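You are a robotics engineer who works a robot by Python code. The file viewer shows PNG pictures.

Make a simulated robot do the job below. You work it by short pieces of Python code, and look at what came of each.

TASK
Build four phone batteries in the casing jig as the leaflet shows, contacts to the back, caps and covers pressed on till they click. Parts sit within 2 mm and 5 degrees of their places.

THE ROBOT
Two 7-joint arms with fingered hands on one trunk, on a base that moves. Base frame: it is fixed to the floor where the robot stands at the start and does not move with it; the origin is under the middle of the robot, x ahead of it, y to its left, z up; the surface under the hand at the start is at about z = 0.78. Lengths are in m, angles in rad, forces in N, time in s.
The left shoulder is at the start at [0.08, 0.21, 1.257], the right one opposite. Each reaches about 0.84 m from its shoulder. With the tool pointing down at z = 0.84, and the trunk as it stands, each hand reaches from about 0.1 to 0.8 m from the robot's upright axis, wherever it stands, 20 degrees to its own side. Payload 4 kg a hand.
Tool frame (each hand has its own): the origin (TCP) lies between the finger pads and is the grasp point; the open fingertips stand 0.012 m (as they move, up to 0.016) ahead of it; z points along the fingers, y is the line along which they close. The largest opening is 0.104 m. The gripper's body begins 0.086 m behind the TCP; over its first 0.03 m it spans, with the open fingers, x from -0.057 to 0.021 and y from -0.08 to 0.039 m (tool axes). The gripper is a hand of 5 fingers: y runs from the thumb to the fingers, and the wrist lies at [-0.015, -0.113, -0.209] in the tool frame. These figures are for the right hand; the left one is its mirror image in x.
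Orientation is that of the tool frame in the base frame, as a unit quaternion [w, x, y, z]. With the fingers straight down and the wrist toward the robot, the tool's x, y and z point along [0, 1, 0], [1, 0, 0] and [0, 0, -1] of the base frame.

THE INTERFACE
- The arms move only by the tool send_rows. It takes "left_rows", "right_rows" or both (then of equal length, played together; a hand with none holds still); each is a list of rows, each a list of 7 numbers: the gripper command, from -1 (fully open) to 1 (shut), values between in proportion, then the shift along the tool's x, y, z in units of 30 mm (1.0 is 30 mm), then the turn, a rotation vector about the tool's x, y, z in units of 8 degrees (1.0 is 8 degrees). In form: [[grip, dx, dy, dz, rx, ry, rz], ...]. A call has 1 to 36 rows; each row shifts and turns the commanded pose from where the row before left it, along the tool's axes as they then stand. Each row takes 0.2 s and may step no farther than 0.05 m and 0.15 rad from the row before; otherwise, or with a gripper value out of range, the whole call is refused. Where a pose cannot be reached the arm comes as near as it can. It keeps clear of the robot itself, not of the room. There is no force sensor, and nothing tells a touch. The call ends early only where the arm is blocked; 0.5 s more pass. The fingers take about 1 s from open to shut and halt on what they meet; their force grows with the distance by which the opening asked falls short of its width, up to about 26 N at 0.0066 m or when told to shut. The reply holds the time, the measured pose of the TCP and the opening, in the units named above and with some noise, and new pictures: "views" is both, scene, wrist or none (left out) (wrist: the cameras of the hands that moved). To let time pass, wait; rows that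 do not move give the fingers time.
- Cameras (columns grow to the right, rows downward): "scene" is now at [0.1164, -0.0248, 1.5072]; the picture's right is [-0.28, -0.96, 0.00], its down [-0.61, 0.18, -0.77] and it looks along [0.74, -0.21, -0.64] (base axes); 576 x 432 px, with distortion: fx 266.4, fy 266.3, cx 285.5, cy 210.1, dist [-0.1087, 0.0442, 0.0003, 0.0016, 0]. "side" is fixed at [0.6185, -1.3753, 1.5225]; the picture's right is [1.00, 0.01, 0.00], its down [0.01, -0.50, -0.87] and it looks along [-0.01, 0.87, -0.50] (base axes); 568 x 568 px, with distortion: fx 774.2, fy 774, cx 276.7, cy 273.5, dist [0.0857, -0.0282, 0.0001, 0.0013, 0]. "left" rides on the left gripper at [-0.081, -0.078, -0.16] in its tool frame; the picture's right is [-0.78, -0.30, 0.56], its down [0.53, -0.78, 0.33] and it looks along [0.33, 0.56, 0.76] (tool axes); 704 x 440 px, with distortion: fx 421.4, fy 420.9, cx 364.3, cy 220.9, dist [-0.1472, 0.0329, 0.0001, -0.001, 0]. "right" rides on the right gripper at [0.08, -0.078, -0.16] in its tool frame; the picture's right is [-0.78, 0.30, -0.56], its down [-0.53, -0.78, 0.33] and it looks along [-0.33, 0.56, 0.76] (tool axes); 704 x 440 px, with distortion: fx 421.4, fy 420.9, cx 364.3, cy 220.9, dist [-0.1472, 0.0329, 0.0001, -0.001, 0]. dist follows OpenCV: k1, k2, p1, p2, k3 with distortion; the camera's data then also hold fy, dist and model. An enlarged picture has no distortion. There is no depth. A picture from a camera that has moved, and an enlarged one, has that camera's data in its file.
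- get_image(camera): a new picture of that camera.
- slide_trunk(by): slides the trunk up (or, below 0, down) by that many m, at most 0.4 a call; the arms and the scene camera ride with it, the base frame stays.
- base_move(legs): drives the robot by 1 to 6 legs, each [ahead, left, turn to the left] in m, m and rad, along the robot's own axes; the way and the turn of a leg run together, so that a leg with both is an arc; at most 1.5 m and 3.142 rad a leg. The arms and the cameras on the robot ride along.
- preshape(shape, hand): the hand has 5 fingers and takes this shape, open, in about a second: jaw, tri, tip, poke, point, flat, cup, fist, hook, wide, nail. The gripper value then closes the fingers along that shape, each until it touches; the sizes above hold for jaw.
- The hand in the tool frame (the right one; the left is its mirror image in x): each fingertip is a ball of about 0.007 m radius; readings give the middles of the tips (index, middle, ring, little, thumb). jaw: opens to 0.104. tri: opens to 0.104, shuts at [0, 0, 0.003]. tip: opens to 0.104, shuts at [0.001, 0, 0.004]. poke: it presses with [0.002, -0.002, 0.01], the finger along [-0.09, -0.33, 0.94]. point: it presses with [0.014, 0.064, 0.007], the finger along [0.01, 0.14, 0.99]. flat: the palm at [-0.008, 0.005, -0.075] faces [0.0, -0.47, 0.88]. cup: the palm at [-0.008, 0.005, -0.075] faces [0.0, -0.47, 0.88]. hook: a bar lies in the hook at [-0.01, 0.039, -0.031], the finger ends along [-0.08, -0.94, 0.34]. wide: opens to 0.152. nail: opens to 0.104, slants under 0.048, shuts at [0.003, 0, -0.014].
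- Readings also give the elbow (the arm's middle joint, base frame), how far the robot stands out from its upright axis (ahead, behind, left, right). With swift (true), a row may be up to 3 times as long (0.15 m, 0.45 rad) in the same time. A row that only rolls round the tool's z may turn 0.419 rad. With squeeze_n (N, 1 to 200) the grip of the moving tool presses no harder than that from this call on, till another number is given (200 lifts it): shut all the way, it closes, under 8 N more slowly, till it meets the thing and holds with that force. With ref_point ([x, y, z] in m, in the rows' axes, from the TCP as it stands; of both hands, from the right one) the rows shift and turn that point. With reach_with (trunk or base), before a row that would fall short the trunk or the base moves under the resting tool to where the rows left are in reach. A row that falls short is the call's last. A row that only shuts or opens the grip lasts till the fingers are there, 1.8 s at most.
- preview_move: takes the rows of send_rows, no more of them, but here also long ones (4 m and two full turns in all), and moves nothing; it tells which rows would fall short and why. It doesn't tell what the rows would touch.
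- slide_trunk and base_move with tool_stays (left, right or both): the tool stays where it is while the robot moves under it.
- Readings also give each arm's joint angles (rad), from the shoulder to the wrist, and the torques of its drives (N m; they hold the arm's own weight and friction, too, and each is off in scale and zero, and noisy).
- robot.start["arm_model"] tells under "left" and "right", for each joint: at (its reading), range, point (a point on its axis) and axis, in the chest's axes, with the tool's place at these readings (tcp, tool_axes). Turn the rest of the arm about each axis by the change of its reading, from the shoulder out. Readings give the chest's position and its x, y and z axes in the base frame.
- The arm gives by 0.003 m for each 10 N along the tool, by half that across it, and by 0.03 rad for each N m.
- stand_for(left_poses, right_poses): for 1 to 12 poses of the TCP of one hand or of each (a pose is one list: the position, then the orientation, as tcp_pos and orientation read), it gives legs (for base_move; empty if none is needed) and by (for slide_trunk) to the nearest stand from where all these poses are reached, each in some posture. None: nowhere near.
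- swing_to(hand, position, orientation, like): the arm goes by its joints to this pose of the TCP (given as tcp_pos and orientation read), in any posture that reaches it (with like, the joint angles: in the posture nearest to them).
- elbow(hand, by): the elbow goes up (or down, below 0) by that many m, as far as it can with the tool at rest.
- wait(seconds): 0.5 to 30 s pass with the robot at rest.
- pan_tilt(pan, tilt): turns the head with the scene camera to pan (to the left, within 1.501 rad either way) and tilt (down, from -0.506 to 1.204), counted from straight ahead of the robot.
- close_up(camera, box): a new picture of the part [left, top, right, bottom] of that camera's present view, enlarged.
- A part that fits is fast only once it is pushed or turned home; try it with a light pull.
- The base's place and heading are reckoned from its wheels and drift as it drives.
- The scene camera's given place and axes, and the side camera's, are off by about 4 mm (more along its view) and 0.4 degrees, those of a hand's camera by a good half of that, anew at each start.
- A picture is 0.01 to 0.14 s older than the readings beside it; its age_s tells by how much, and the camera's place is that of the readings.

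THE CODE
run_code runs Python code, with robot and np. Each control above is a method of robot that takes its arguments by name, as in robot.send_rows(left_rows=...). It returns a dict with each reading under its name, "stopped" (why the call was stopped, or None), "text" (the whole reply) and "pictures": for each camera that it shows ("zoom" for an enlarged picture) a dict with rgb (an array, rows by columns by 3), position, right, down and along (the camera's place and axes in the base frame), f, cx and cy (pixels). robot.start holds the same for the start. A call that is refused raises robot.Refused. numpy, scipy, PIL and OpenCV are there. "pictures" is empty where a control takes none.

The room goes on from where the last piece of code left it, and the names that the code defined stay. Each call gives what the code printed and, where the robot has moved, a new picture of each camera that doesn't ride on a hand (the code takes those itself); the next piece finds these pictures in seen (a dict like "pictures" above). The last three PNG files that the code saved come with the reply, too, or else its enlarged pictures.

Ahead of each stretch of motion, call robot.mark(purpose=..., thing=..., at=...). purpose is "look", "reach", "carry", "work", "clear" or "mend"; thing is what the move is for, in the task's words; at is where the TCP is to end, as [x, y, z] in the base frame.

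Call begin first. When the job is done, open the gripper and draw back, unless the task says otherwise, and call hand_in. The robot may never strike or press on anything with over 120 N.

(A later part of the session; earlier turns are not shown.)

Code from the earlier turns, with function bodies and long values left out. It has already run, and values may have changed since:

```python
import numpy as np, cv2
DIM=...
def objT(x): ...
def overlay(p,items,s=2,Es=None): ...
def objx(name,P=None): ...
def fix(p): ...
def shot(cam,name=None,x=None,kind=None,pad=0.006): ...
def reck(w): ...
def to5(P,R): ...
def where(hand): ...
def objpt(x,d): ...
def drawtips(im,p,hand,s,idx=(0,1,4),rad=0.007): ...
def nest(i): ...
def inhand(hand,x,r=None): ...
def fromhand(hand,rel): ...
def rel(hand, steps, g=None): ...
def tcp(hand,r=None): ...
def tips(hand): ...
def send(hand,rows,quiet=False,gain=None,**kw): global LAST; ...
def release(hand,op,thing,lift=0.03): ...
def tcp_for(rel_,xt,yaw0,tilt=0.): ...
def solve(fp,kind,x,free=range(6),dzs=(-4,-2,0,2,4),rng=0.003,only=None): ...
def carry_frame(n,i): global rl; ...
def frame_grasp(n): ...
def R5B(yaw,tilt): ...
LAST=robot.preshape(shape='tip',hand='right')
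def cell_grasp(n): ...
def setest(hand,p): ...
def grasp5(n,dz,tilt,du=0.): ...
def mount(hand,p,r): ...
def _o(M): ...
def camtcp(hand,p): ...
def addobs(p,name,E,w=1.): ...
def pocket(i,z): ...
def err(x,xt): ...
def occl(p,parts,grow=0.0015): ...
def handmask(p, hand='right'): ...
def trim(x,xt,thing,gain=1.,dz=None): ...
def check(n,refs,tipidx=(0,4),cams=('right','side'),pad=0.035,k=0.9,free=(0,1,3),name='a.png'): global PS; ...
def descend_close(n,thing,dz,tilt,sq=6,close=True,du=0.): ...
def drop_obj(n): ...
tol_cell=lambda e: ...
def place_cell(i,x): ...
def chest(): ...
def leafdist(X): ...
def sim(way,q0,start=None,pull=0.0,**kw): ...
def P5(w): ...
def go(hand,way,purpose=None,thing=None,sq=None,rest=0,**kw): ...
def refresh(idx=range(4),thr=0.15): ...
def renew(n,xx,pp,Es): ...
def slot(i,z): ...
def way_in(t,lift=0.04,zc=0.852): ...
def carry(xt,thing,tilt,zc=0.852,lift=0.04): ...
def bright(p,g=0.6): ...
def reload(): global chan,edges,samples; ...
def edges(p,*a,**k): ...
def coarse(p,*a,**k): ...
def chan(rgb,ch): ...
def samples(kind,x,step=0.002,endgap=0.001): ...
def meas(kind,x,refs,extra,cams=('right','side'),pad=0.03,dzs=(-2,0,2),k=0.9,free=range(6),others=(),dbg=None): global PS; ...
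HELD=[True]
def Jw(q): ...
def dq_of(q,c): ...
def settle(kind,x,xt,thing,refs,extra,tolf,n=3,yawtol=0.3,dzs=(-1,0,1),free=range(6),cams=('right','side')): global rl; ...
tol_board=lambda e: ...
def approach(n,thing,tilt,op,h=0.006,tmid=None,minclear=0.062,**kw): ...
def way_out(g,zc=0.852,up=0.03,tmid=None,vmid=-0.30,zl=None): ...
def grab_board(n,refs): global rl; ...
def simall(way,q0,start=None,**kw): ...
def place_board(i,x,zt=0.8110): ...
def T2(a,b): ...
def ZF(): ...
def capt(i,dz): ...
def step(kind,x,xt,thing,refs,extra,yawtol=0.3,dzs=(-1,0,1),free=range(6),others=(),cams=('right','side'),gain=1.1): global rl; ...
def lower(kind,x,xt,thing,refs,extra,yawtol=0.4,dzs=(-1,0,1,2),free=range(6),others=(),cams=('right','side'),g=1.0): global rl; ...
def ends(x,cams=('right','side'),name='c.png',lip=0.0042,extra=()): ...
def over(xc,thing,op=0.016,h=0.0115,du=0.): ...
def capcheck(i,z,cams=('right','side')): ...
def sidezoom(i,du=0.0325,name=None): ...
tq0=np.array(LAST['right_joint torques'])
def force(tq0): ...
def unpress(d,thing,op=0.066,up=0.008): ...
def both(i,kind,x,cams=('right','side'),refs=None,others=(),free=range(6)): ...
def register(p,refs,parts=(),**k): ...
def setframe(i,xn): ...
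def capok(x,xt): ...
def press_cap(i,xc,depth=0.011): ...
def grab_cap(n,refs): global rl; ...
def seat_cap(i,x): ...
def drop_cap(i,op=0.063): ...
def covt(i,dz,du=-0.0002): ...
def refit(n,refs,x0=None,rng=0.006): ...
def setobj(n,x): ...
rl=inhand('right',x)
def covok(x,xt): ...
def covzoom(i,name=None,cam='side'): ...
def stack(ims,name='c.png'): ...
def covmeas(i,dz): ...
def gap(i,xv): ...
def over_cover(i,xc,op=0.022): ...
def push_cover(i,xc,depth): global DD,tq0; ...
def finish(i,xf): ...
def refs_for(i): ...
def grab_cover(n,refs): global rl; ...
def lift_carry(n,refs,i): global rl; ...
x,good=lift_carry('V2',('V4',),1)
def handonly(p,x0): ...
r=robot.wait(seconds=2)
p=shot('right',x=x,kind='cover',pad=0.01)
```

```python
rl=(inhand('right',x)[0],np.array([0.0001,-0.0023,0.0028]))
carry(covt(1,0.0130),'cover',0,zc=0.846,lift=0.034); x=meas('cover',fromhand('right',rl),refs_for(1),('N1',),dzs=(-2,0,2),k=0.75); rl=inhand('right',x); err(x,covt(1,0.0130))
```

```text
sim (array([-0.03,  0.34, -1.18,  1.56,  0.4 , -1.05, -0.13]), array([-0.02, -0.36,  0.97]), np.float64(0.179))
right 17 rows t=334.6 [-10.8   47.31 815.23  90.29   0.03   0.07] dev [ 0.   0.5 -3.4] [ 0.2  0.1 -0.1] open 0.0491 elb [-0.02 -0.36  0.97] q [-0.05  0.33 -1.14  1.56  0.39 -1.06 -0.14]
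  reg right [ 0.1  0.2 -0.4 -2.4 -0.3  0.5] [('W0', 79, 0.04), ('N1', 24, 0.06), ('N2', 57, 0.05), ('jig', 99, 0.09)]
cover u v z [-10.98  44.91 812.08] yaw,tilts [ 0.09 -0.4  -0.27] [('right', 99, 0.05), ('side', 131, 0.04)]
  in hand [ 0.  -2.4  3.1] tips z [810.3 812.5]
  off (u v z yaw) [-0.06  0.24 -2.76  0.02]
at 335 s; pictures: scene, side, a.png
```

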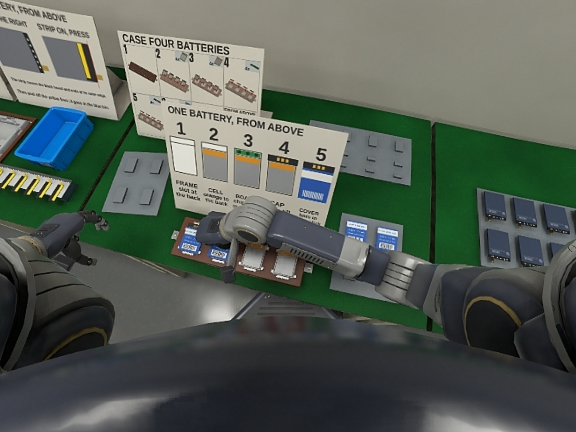

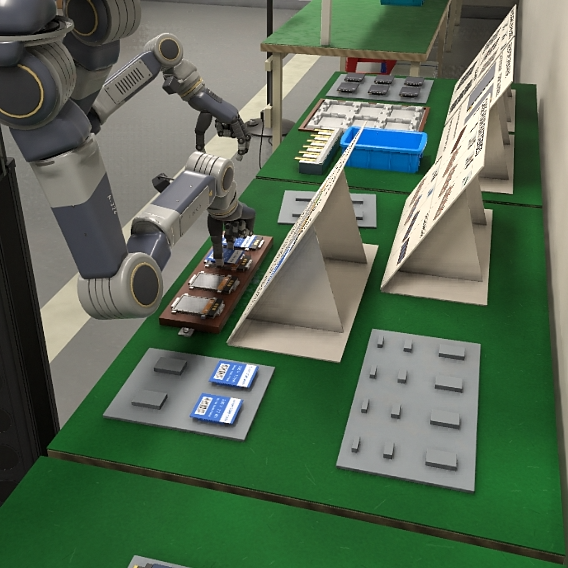

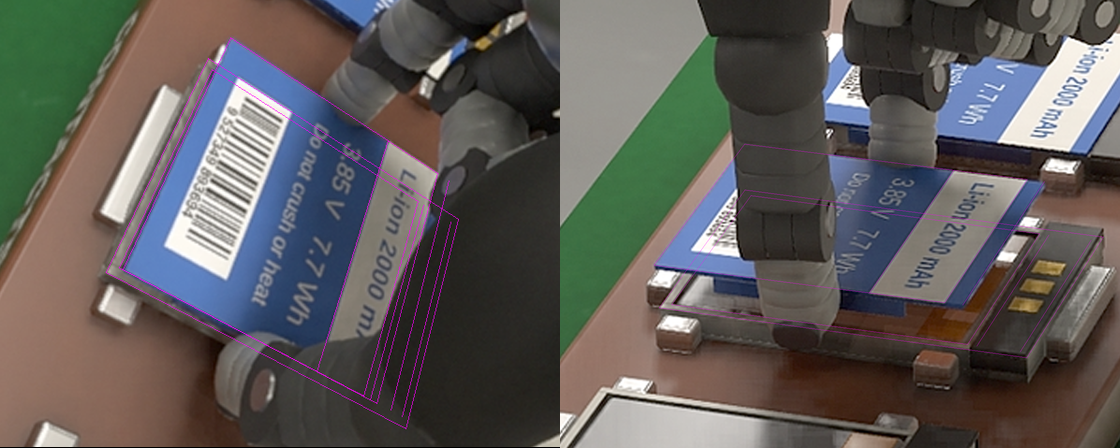

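```python
def seat_cover(i,x):
    R=refs_for(i); N=('N%d'%i,); xt=covt(i,0.0054); x=step('cover',x,xt,'cover',R,N,yawtol=0.6)
    if not covok(x,xt): return x,False
    x=lower('cover',x,covt(i,0.0031),'cover',R,N,yawtol=0.6,g=0.9); stack([covzoom(i)]); return x,True
x,good=seat_cover(1,x); print(good)
```

```text
reg right [ 0.6 -0.3 -0.6 -1.3  0.5  0.2] [('W0', 81, 0.04), ('N2', 58, 0.05), ('jig', 96, 0.07)]
cover u v z [-10.24  44.51 808.28] yaw,tilts [ 0.15 -0.4  -0.26] [('right', 100, 0.05), ('side', 136, 0.07)]
  in hand [-0.2 -2.3  3.5] tips z [806.8 809.1]
  off (u v z yaw) [ 0.68 -0.16  1.04  0.08]
  tq [ 0.3  5.3  1.7  5.9  0.1  0.9 -0. ]
False
at 335 s; pictures: scene, side, a.png
```

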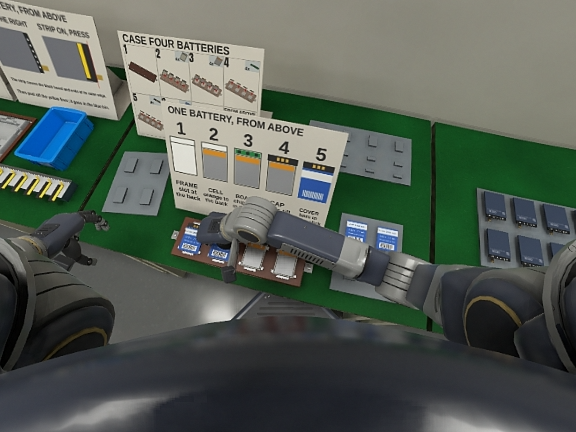

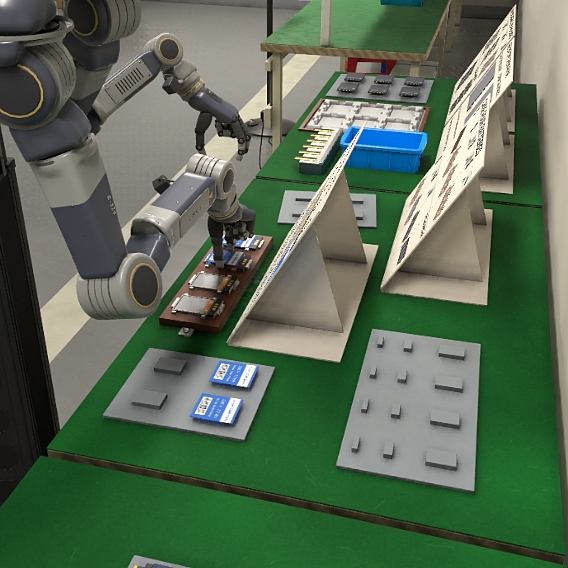

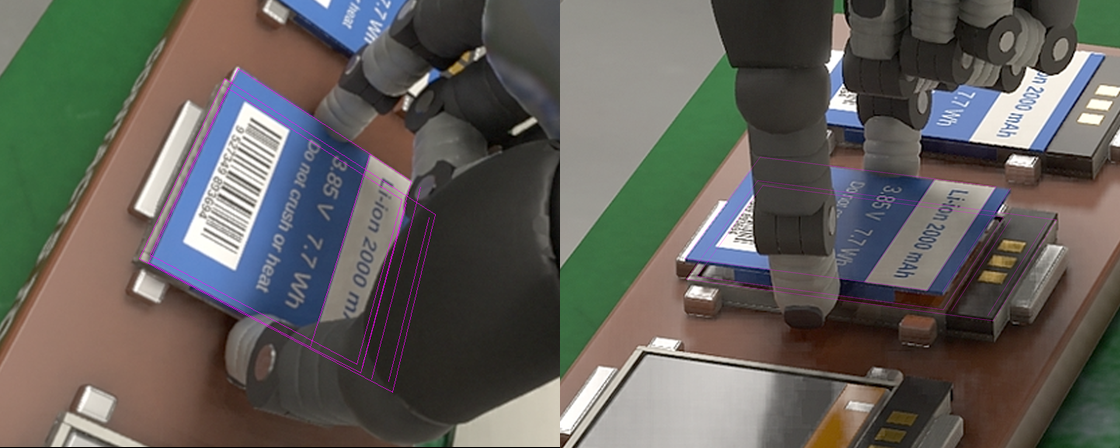

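```python
x=lower('cover',x,covt(1,0.0032),'cover',refs_for(1),('N1',),yawtol=0.6,g=1.1); stack([covzoom(1)])
```

```text
reg right [-1.1 -0.3 -0.1 -2.  -1.9  1.4] [('W0', 75, 0.04), ('N2', 57, 0.04), ('jig', 83, 0.05)]
cover u v z [-11.05  44.04 805.4 ] yaw,tilts [ 0.17 -0.33  0.09] [('right', 102, 0.04), ('side', 135, 0.09)]
  in hand [-0.1 -2.4  3.4] tips z [803.8 806.1]
  off (u v z yaw) [-0.13 -0.62  0.36  0.11]
  tq [ 0.3  5.1  1.4  5.7  0.1  0.8 -0. ]
at 336 s; pictures: scene, side, a.png, c.png
```

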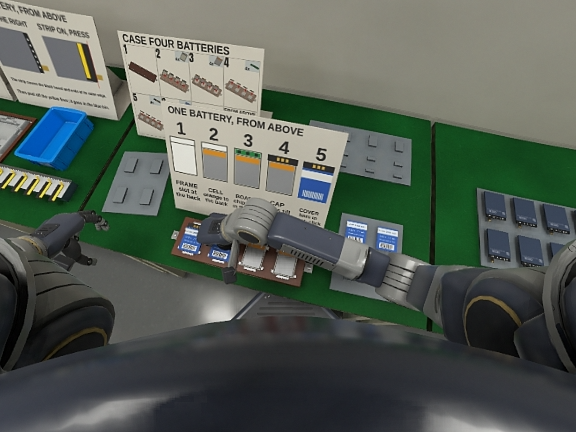

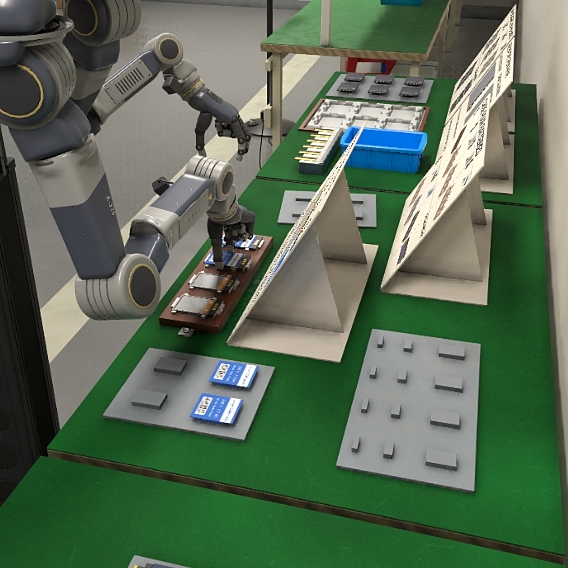

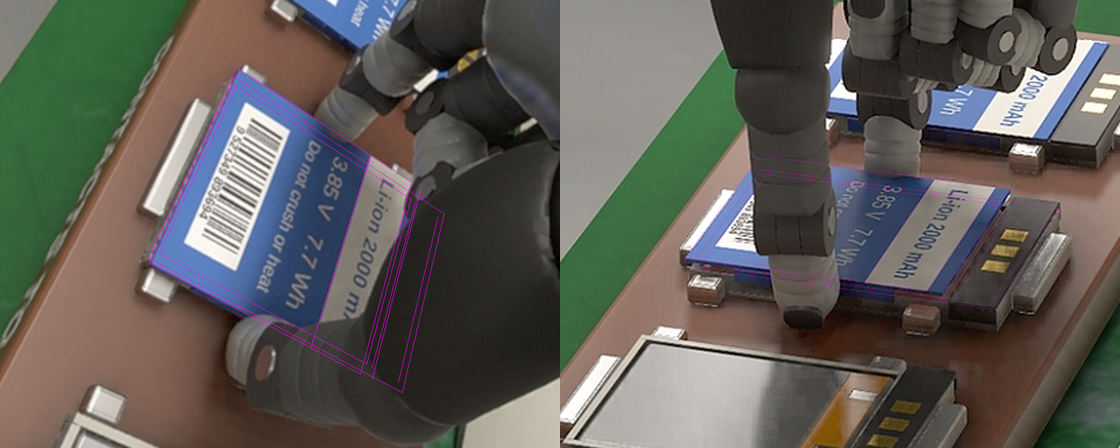

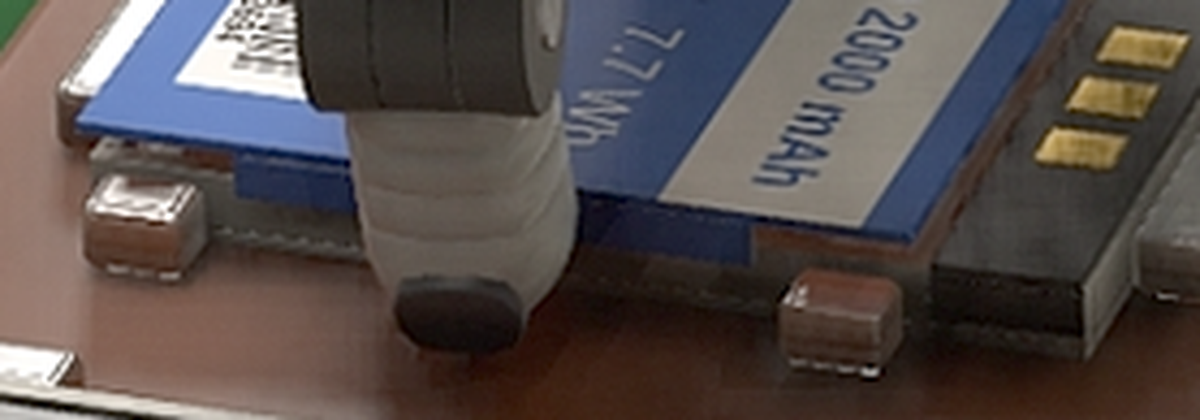

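```python
release('right',0.067,'cover',lift=0.0); HELD[0]=False
x=covmeas(1,0.0024); k,v=gap(1,x); stack([covzoom(1)])
```

```text
right 1 rows t=337.5 [-11.08  46.16 808.53  90.3    0.06   0.26] dev [ 0.3 -0.6 -0.5] [-0.   0.  -0.1] open 0.0722 elb [-0.02 -0.36  0.97] q [-0.05  0.32 -1.15  1.54  0.38 -1.04 -0.15]
  reg right [-1.3 -0.3  0.1 -2.2 -1.9  1.3] [('W0', 75, 0.04), ('N2', 58, 0.04), ('jig', 81, 0.06)]
cover u v z [-11.04  43.62 804.37] yaw,tilts [ 0.08  0.2  -0.01] [('right', 109, 0.04), ('side', 135, 0.05)]
  in hand [-0.4 -2.6  4. ] tips z [804.5 805.3]
  off (u v z yaw) [-0.12 -1.04  2.52  0.02]
cap moved [ 0.18 -0.7 ] 0.45 (75, 0.04) cover [-11.06  43.59 804.37] 0.03 (135, 0.041)
gap left, right (u,v) [array([0.89, 0.53]), array([1.28, 0.54])]
at 338 s; pictures: scene, side, a.png, b.png, c.png
```

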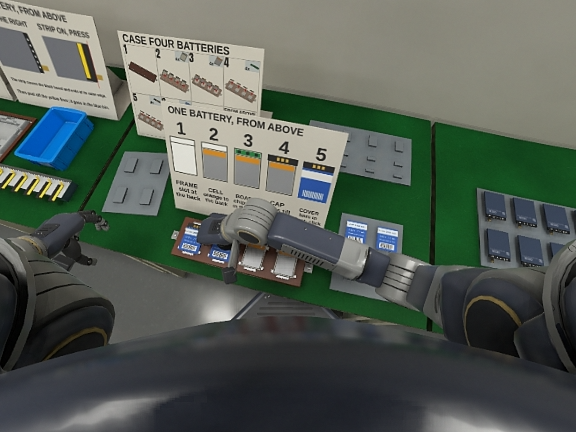

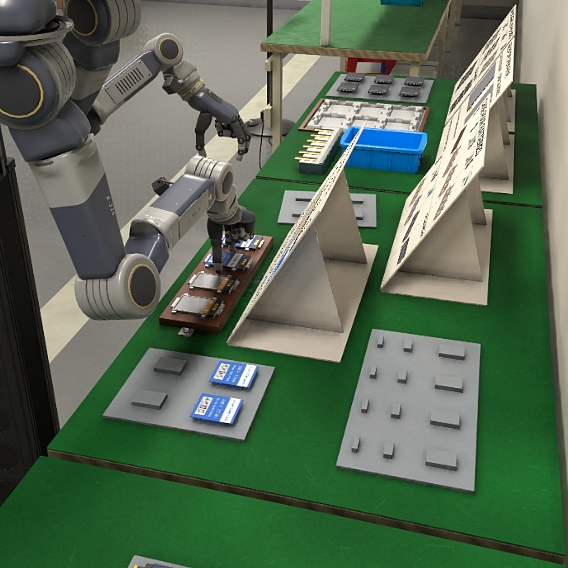

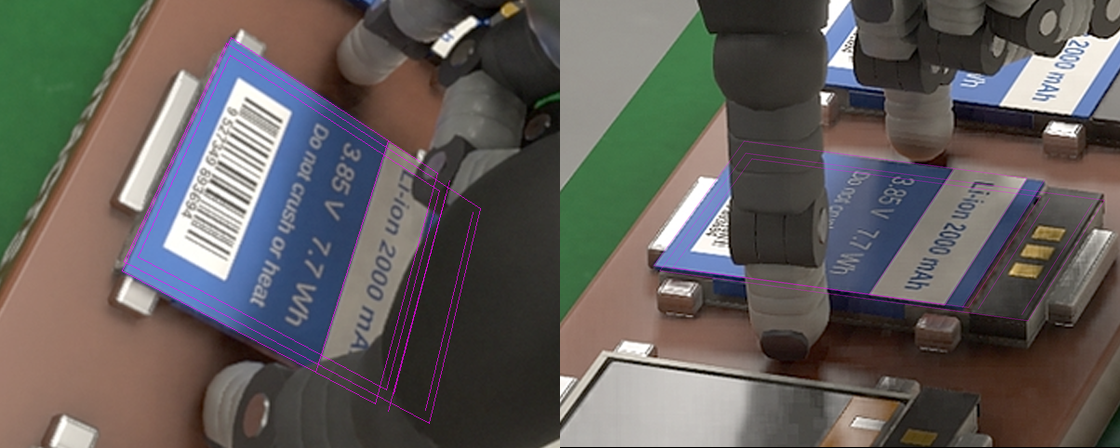

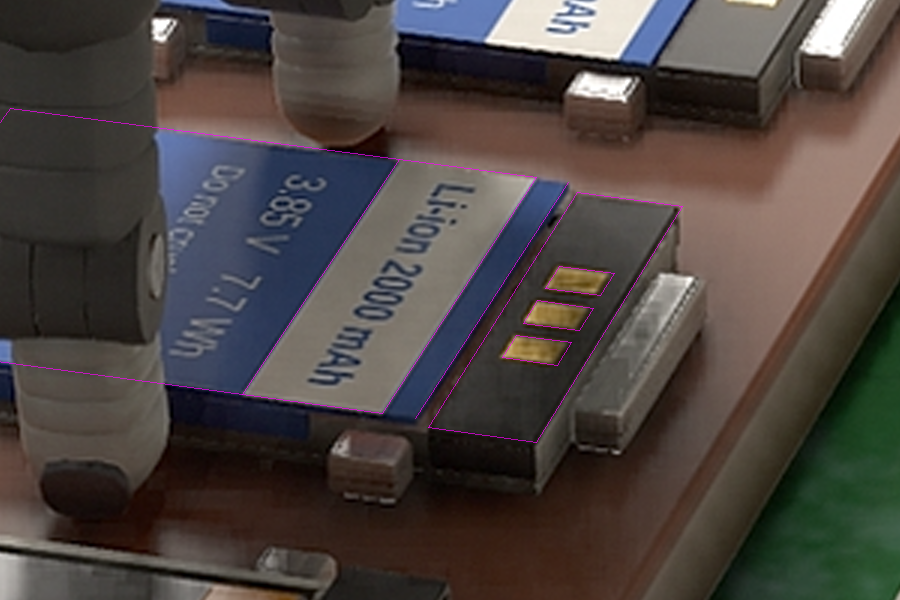

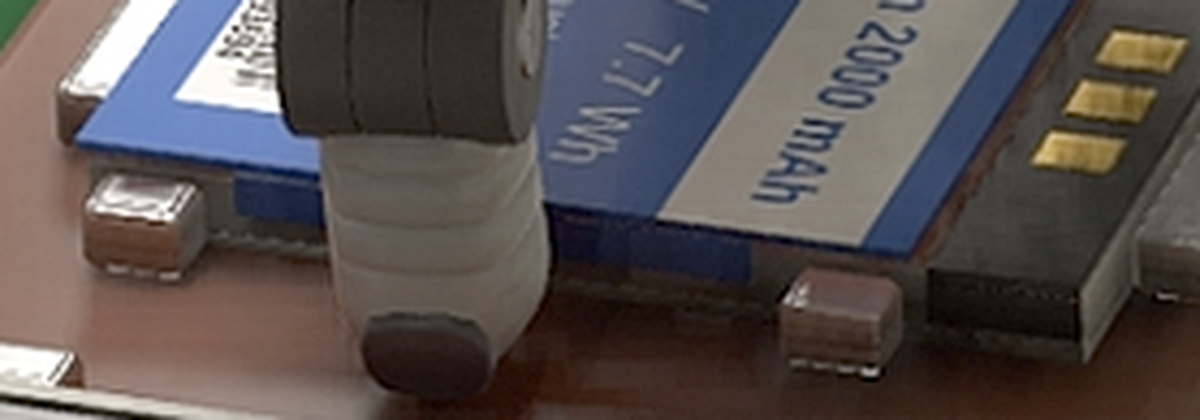

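```python
def push_cover(i,xc,depth,du=0.):
    global tq0,DD
    t=tips('right')[[0,4]].mean(0); d=objpt(xc[:4],[0,0,0.0072])-t; assert np.abs(d[:2]).max()<0.004
    tq0=np.array(LAST['right_joint torques']); DD=-d[2]+depth
    robot.mark(purpose='work',thing='cover',at=reck(to5(*tcp('right'))[:3]+d-[0,0,0.002])); r_=(DD+d[2]*.8)/4
    send('right',rel('right',[(d[0]*.5,d[1]*.5,d[2]*.8),(du*.6,0,-r_),(du*.4,-0.0003,-r_),(0,-0.0003,-r_),(0,0,-r_),(0,0,0)]),quiet=True); print('  force',force(tq0))
def press_cover(i,x,du,depth=0.011):
    x=over_cover(i,x); imA=covzoom(i); push_cover(i,x,depth,du); imB=covzoom(i); xp=covmeas(i,0.0013)
    if xp[2]-ZF()>0.0017: stack([imA,imB]); return xp,False
    unpress(DD,'cover',op=0.064); imC=covzoom(i); xf=covmeas(i,0.0013); gap(i,xf); stack([imA,imB,imC]); return xf,True
xf,good=press_cover(1,x,0.0002); print(good)
```

```text
reg right [ 0.9  0.7 -0.8 -2.1  0.3 -0.5] [('W0', 92, 0.03), ('N2', 72, 0.04), ('jig', 103, 0.07)]
cover u v z [-11.02  43.61 804.37] yaw,tilts [-0.01  0.26 -0.12] [('right', 113, 0.05), ('side', 141, 0.04)]
  in hand [-0.1 -0.2 14.9] tips z [815.6 816.7]
  off (u v z yaw) [-0.1  -1.05  2.53 -0.07]
  tips in cover frame [[-0.0, 21.3, 11.2], [-0.3, -23.0, 12.3]]
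  force [  0.    1.8 -19.4]
  reg right [-0.1 -0.2  0.3 -1.8 -0.6  0.6] [('W0', 90, 0.03), ('N2', 66, 0.05), ('jig', 86, 0.04)]
cover u v z [-10.71  43.99 802.87] yaw,tilts [-0.21  0.44 -0.25] [('right', 112, 0.06), ('side', 138, 0.04)]
  in hand [ 0.1 -0.9 12.1] tips z [810.9 812.2]
  off (u v z yaw) [ 0.22 -0.68  1.03 -0.27]
right 3 rows t=341.7 [-10.68  44.59 834.15  90.25   0.04   0.06] dev [ -0.1  -0.7 -11.1] [ 0.4  0.  -0. ] open 0.0646 elb [-0.02 -0.36  0.97] q [-0.05  0.33 -1.13  1.6   0.38 -1.1  -0.14]
  reg right [ 0.4  0.6 -0.5 -2.7  0.7  1.2] [('W0', 74, 0.04), ('N2', 74, 0.04), ('jig', 101, 0.06)]
cover u v z [-10.69  44.52 803.23] yaw,tilts [-0.33  0.21 -0.05] [('right', 145, 0.05), ('side', 145, 0.02)]
  in hand [-0.3  0.3 23.8] tips z [823.4 824.3]
  off (u v z yaw) [ 0.23 -0.14  1.39 -0.4 ]
cap moved [-0.09 -0.15] 1.24 (78, 0.062) cover [-10.7   44.45 803.23] -0.4 (144, 0.019)
gap left, right (u,v) [array([-0.31,  0.38]), array([1.23, 0.39])]
True
at 342 s; pictures: scene, side, a.png, b.png, c.png
```

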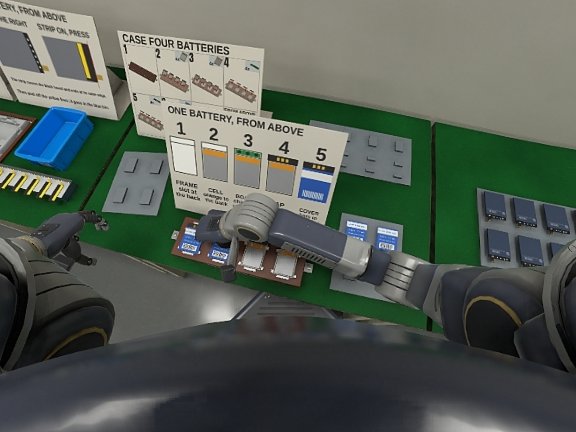

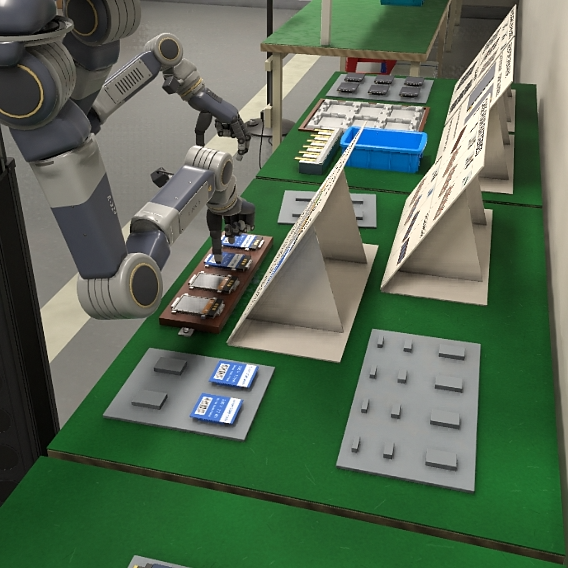

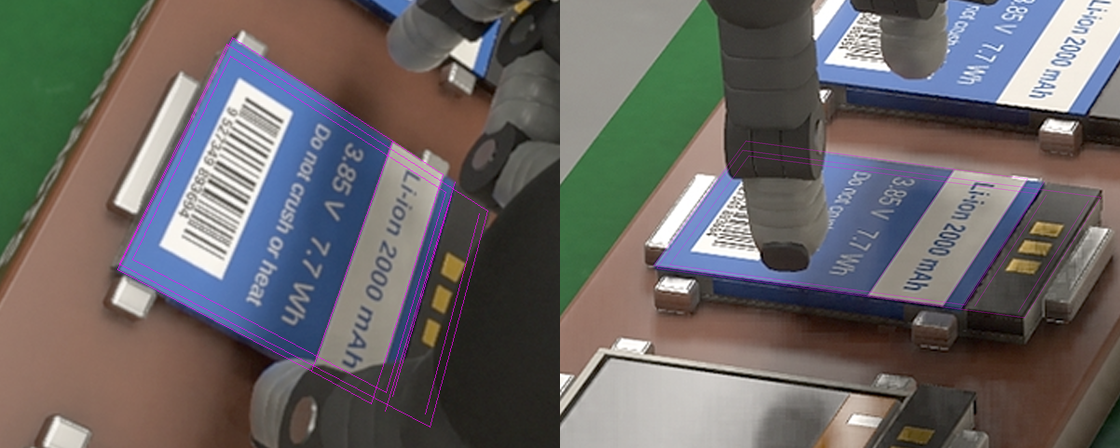

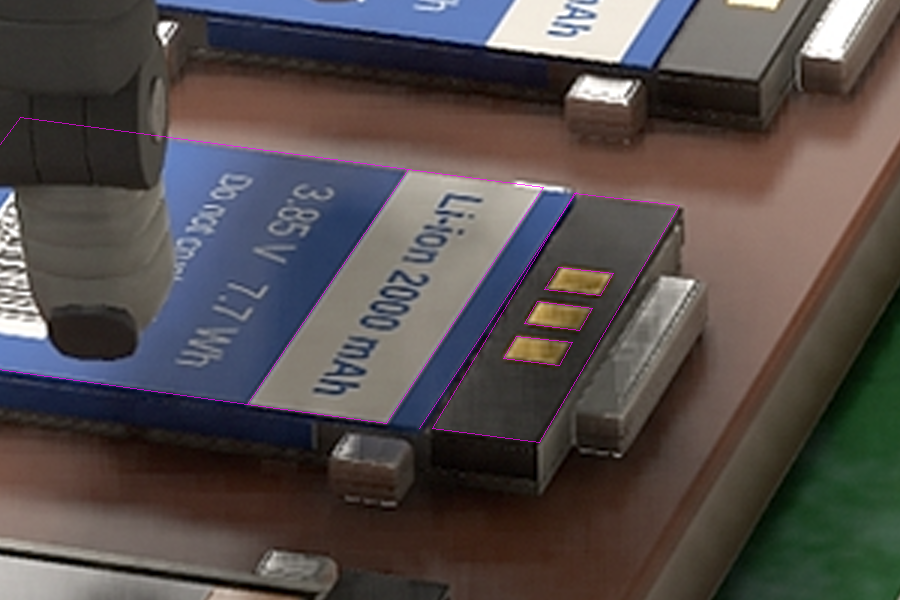

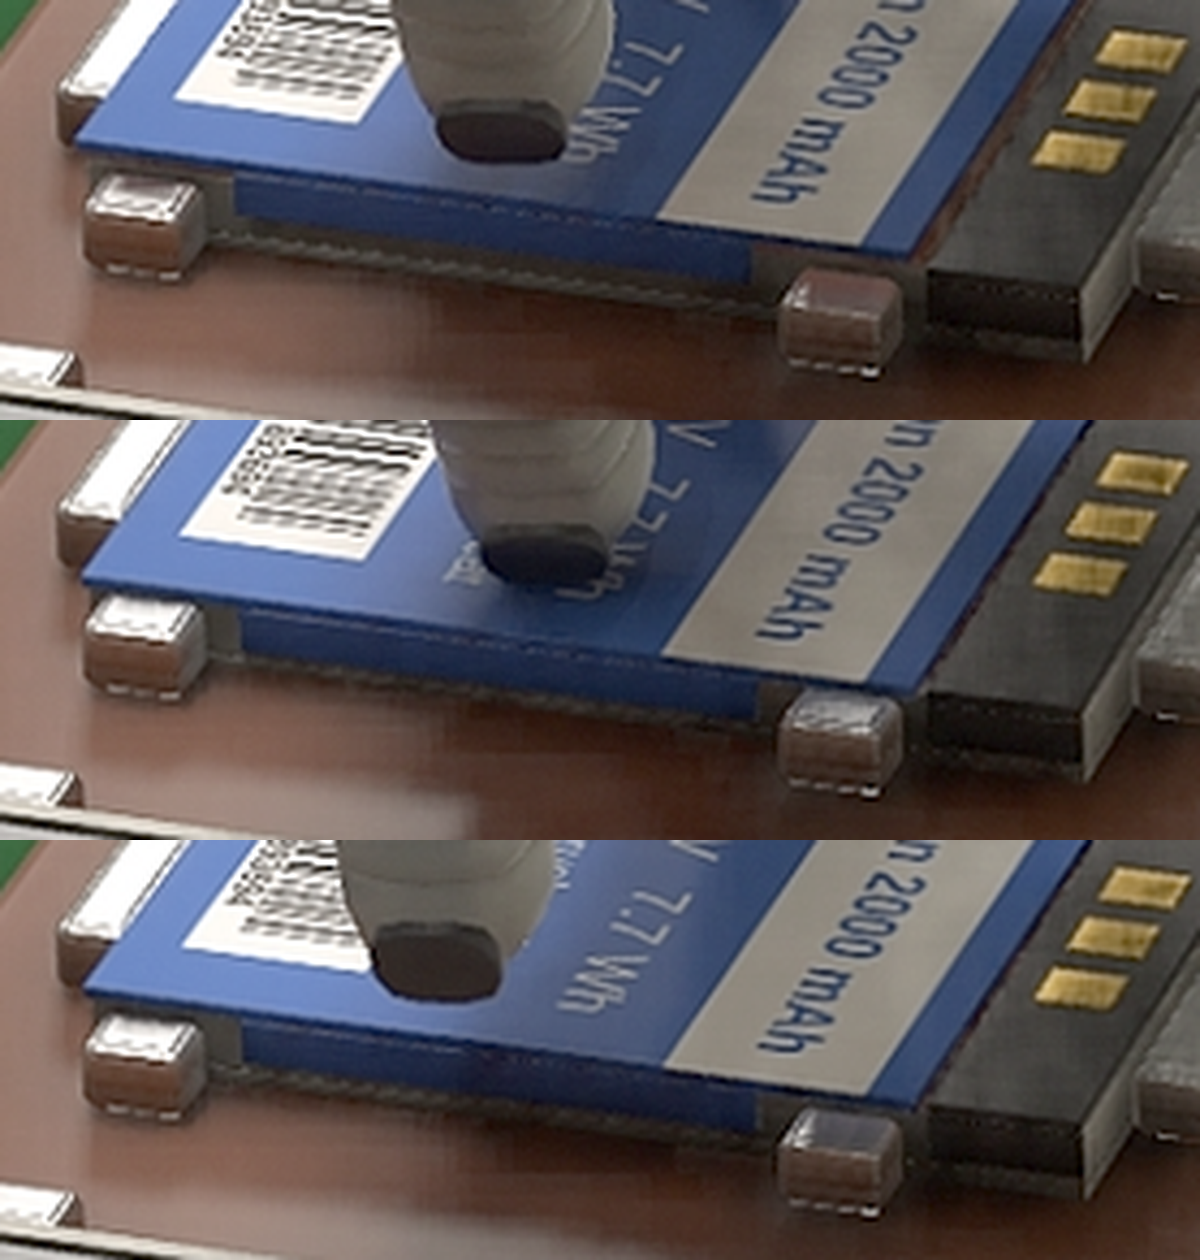

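```python
finish(1,xf)
g=grasp5('V4',0.006,0); way=way_out(g,up=0.010,zl=0.832,vmid=-0.27,zc=0.848); print(np.round(way,3))
approach('V4','cover',0,0.064,up=0.010,zl=0.832,vmid=-0.27,zc=0.848); x=check('V4',('V4','V3'),k=1.0)
```

```text
[-0.0107  0.0445  0.8032 -0.0058]
[[-0.011  0.044  0.837 90.239  0.059]
 [ 0.03  -0.27   0.848 90.     0.   ]
 [ 0.117 -0.373  0.832 90.918  0.   ]
 [ 0.117 -0.373  0.805 90.918  0.   ]]
sim (array([ 0.69,  0.01, -0.01,  1.69,  0.62, -1.95, -1.87]), array([-0.13, -0.36,  0.96]), np.float64(0.177))
right 17 rows t=345.5 [ 117.46 -373.84  806.25   90.9    -0.03   -0.  ] dev [ 0.6 -1.2  2.2] [-0.  -0.1  0.1] open 0.067 elb [-0.13 -0.36  0.96] q [ 0.64  0.    0.05  1.7   0.62 -1.95 -1.87]
  reg right [ 1.2 -0.1 -0.2 -0.   0.9 -0.7] [('V4', 109, 0.02), ('V3', 83, 0.02)]
V4 moved [0. 0. 0.] [0.94 0.   0.  ] [142, 137]
  tips in part frame [[0.5, 38.6, 6.4], [0.9, -40.4, 6.8]] [ 117.58 -374.44  805.96   90.82   -0.06   -0.02]
at 345 s; pictures: scene, side, a.png
```

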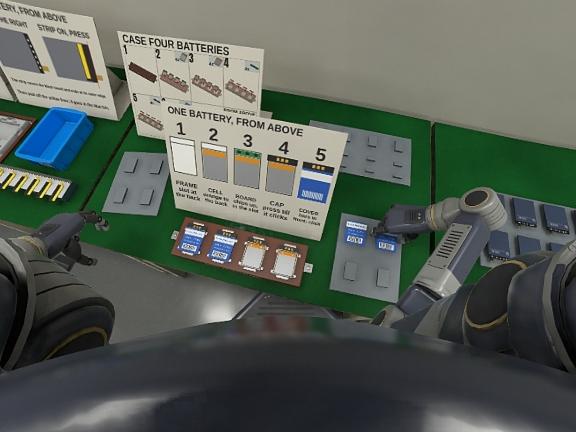

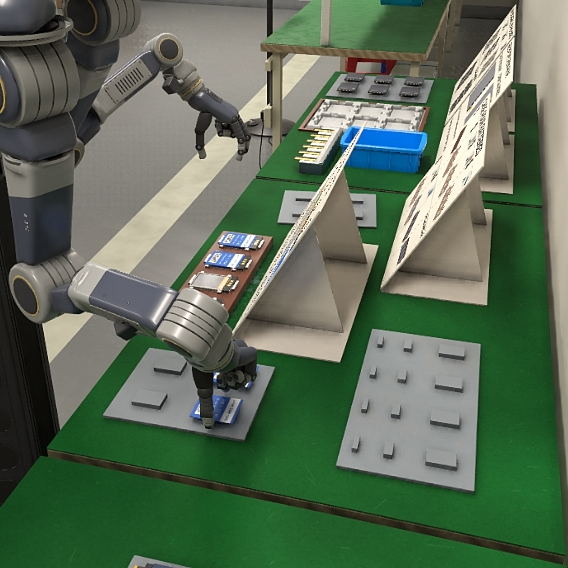

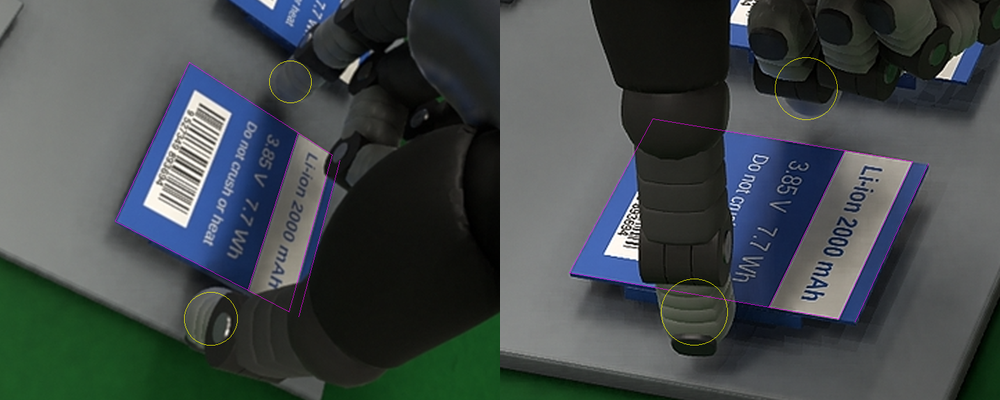

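```python
good=grab_cover('V4',('V4','V3')); print(good, handonly(PS[0],np.r_[objx('V4'),0,0]))
```

```text
right 3 rows t=346.5 [ 117.27 -373.16  797.67   90.94   -0.04   -0.01] dev [ 0.6 -0.3  0.9] [ 0.   0.1 -0.4] open 0.067 elb [-0.13 -0.36  0.95] q [ 0.64 -0.    0.04  1.68  0.61 -1.92 -1.89]
  reg right [-0.1 -0.7 -0.3 -0.1  0.7  1.3] [('V4', 92, 0.02), ('V3', 80, 0.02)]
V4 moved [0. 0. 0.] [0.94 0.   0.  ] [115, 135]
  tips in part frame [[0.3, 40.3, -1.6], [1.0, -38.7, -1.1]] [ 117.46 -372.74  798.01   91.04   -0.04   -0.02]
TCP over top 2.7918091755184378
right 1 rows t=348.1 [ 117.58 -372.85  798.21   91.09   -0.03   -0.01] dev [ 0.3 -0.3  0.5] [ 0.   0.  -0.2] open 0.0496 elb [-0.13 -0.36  0.96] q [ 0.64 -0.    0.04  1.68  0.61 -1.92 -1.89]
  reg right [ 0.4 -0.5  0.9  1.6 -1.1 -0.8] [('V4', 77, 0.09), ('V3', 78, 0.04)]
V4 moved [-0.4 -0.3  0.7] [ 1.02 -0.05 -1.13] [102, 131]
  tips in part frame [[2.3, 32.7, -2.5], [1.6, -32.9, -1.2]] [ 118.12 -371.62  797.57   91.2    -0.04   -0.02]
[ 1.8411 -2.8799  1.6479] 0.0496
True (array([ 1.44, -2.39,  2.33]), array([ 1.14, -0.07, -1.04]), 103)
at 348 s; pictures: scene, side, b.png
```

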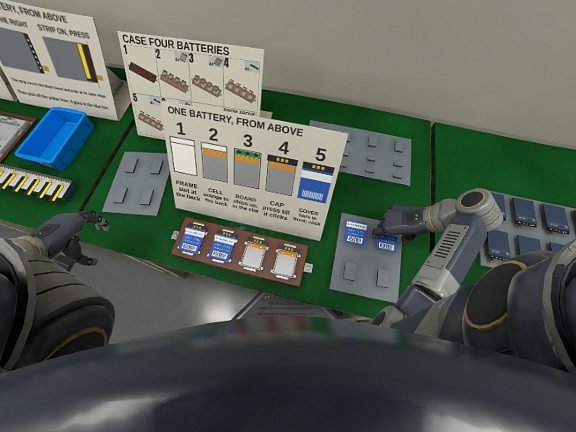

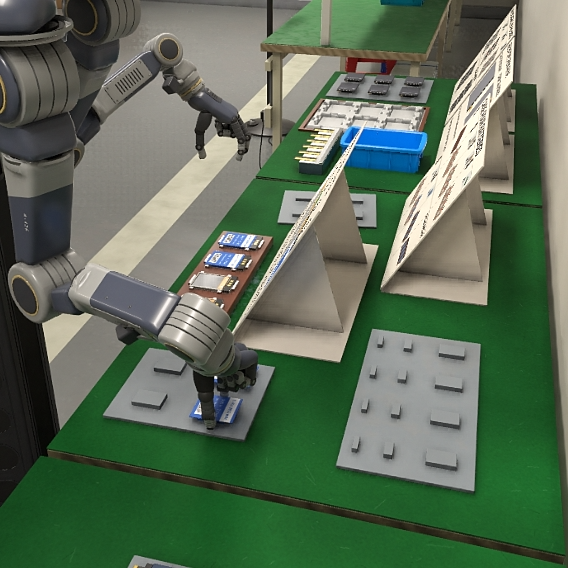

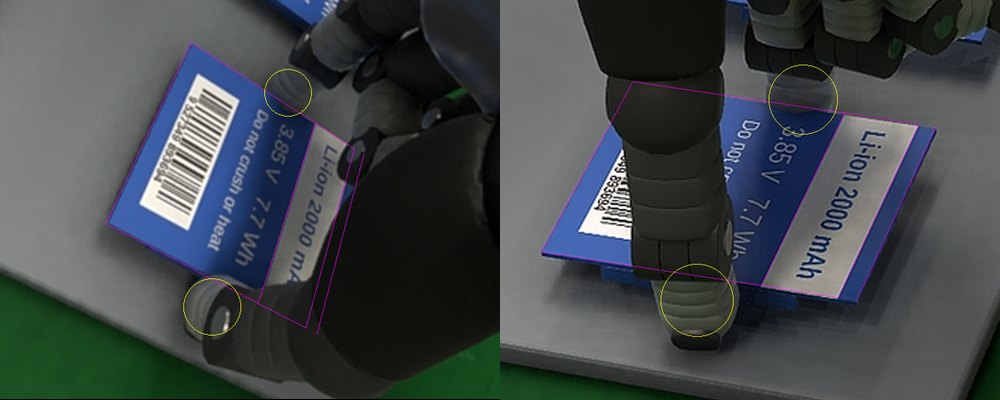

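```python
rl=(rl[0],np.array([0.0015,-0.0025,0.0022]))
carry(covt(2,0.0130),'cover',0,zc=0.846,lift=0.036); x=meas('cover',fromhand('right',rl),refs_for(2),('N2',),dzs=(-2,0,2),k=0.75); rl=inhand('right',x); err(x,covt(2,0.0130))
```

```text
sim (array([ 0.41, -0.21, -1.07,  1.81,  0.25, -1.22, -0.76]), array([-0.19, -0.37,  0.97]), np.float64(0.18))
right 16 rows t=351.7 [-10.55 -37.72 816.31  89.89  -0.03  -0.  ] dev [-1.6  1.  -1. ] [-0.  -0.1  0.3] open 0.0496 elb [-0.18 -0.38  0.97] q [ 0.36 -0.2  -1.04  1.81  0.24 -1.21 -0.73]
  reg right [ 1.1 -0.6  0.5 -0.7  0.5 -0. ] [('W1', 82, 0.03), ('N2', 24, 0.22), ('N3', 57, 0.03), ('jig', 127, 0.08)]
cover u v z [-11.86 -39.19 812.78] yaw,tilts [-0.22 -0.22 -1.2 ] [('right', 106, 0.04), ('side', 135, 0.03)]
  in hand [ 1.4 -2.4  2.4] tips z [811.  812.4]
  off (u v z yaw) [-0.94  1.7  -2.07 -0.01]
at 352 s; pictures: scene, side, a.png
```

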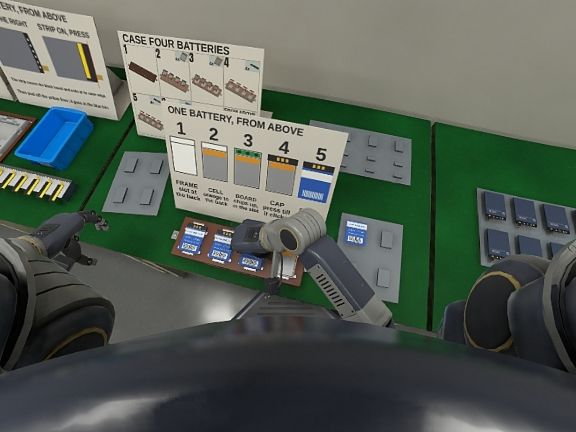

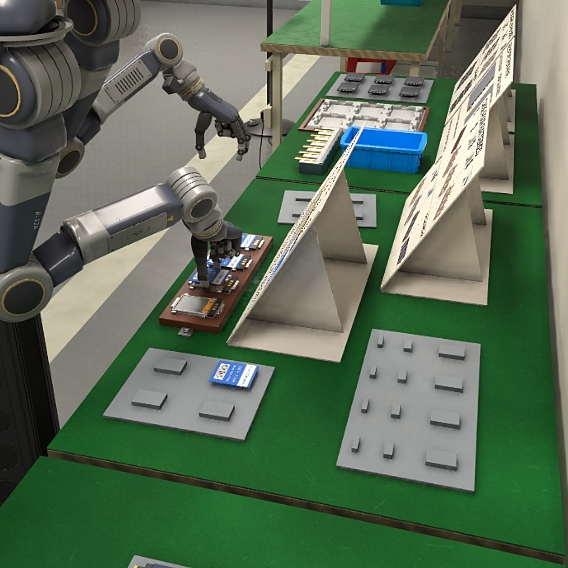

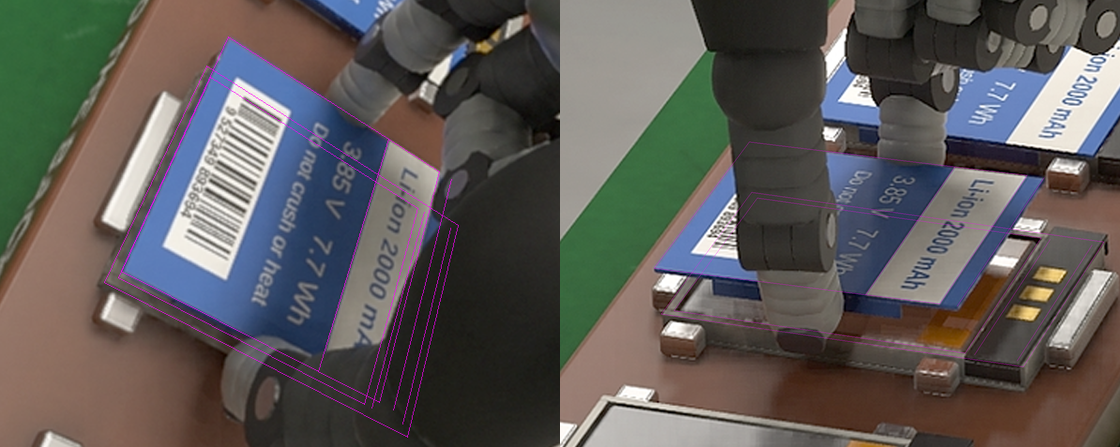

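```python
k,v=gap(2,x); xt=covt(2,0.0058); print('cap front ends - cover back at target',[((objpt(k[:4],[-DIM['kL']/2,s*.027,0])-objpt(xt,[DIM['vL']/2,s*.027,0]))*1000)[0].round(2) for s in(1,-1)])
xt=covt(2,0.0058,du=-0.0005); x=step('cover',x,xt,'cover',refs_for(2),('N2',),yawtol=0.6)
```

```text
cap moved [0.28 0.06] -0.85 (73, 0.043) cover [-11.93 -39.25 812.78] -0.24 (136, 0.025)
gap left, right (u,v) [array([ 2.37, -1.4 ]), array([ 1.79, -1.39])]
cap front ends - cover back at target [np.float64(1.36), np.float64(0.76)]
  reg right [-0.1  0.   0.5 -2.1 -1.   0.6] [('W1', 83, 0.04), ('N3', 67, 0.03), ('jig', 104, 0.07)]
cover u v z [-10.01 -41.16 807.57] yaw,tilts [-0.53  0.32 -1.21] [('right', 103, 0.07), ('side', 135, 0.07)]
  in hand [ 1.5 -2.3  2.6] tips z [805.9 807.4]
  off (u v z yaw) [ 1.2  -0.27 -0.08 -0.32]
  tq [ 0.3 -0.3 -0.9  5.9  0.6  0.5 -0. ]
at 353 s; pictures: scene, side, b.png, a.png
```

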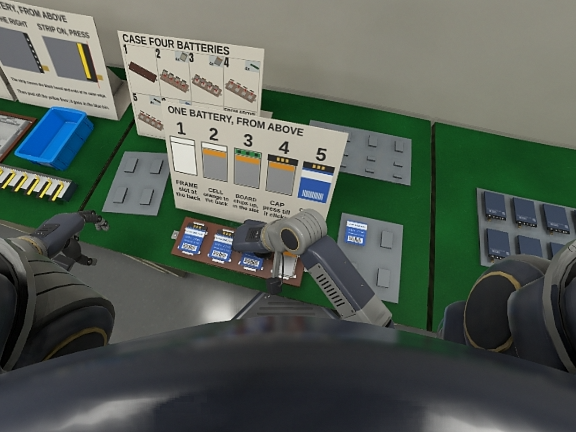

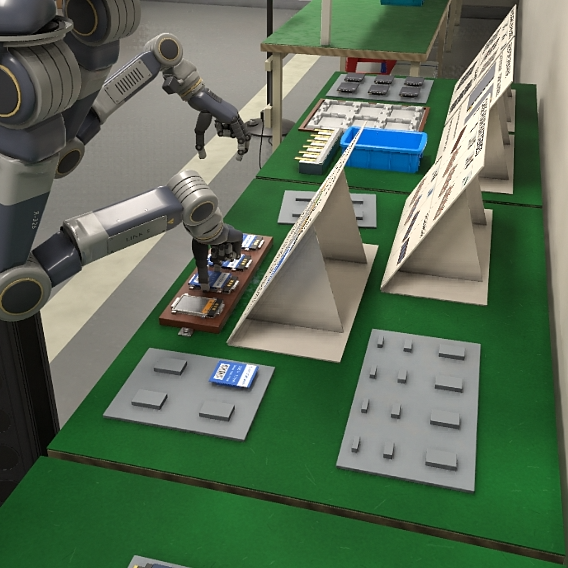

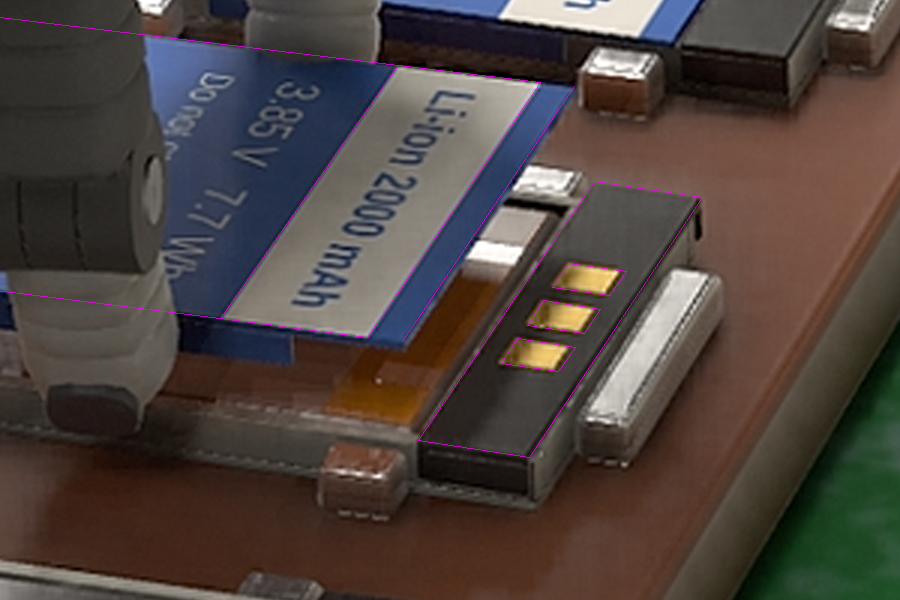

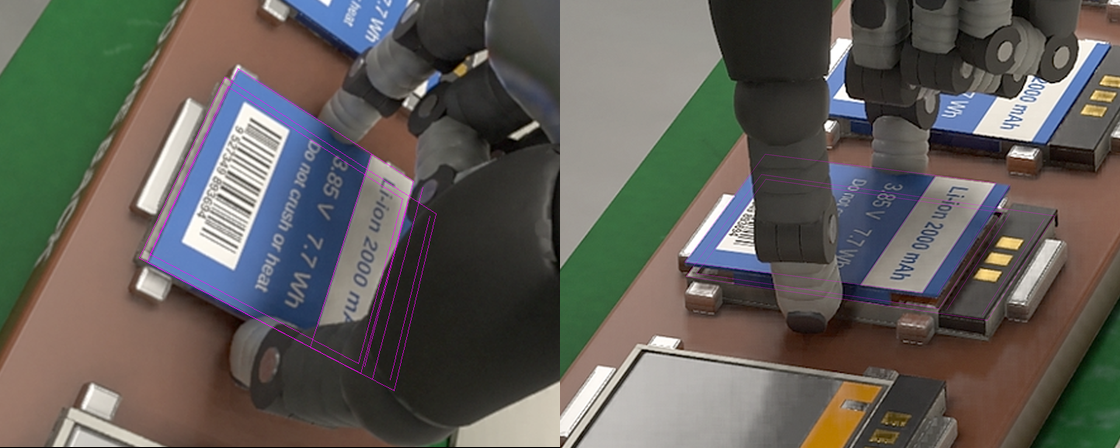

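```python
x=lower('cover',x,covt(2,0.0033),'cover',refs_for(2),('N2',),yawtol=0.6,g=1.1); k,v=gap(2,x); stack([covzoom(2)])
```

```text
reg right [ 1.2  0.1  0.8 -2.4  0.5  1.3] [('W1', 82, 0.03), ('N2', 1, 0.01), ('N3', 63, 0.03), ('jig', 114, 0.07)]
cover u v z [-10.94 -40.98 806.26] yaw,tilts [-0.48  0.28 -0.99] [('right', 104, 0.09), ('side', 135, 0.06)]
  in hand [ 1.5 -2.3  2.5] tips z [804.6 806. ]
  off (u v z yaw) [-0.03 -0.09  1.12 -0.27]
  tq [-0.2 -0.4 -0.9  5.8  0.6  0.7  0. ]
cap moved [0.16 0.07] -0.58 (77, 0.065) cover [-11.02 -40.93 806.26] -0.41 (132, 0.048)
gap left, right (u,v) [array([1.12, 0.37]), array([0.96, 0.38])]
at 354 s; pictures: scene, side, a.png, b.png, c.png
```

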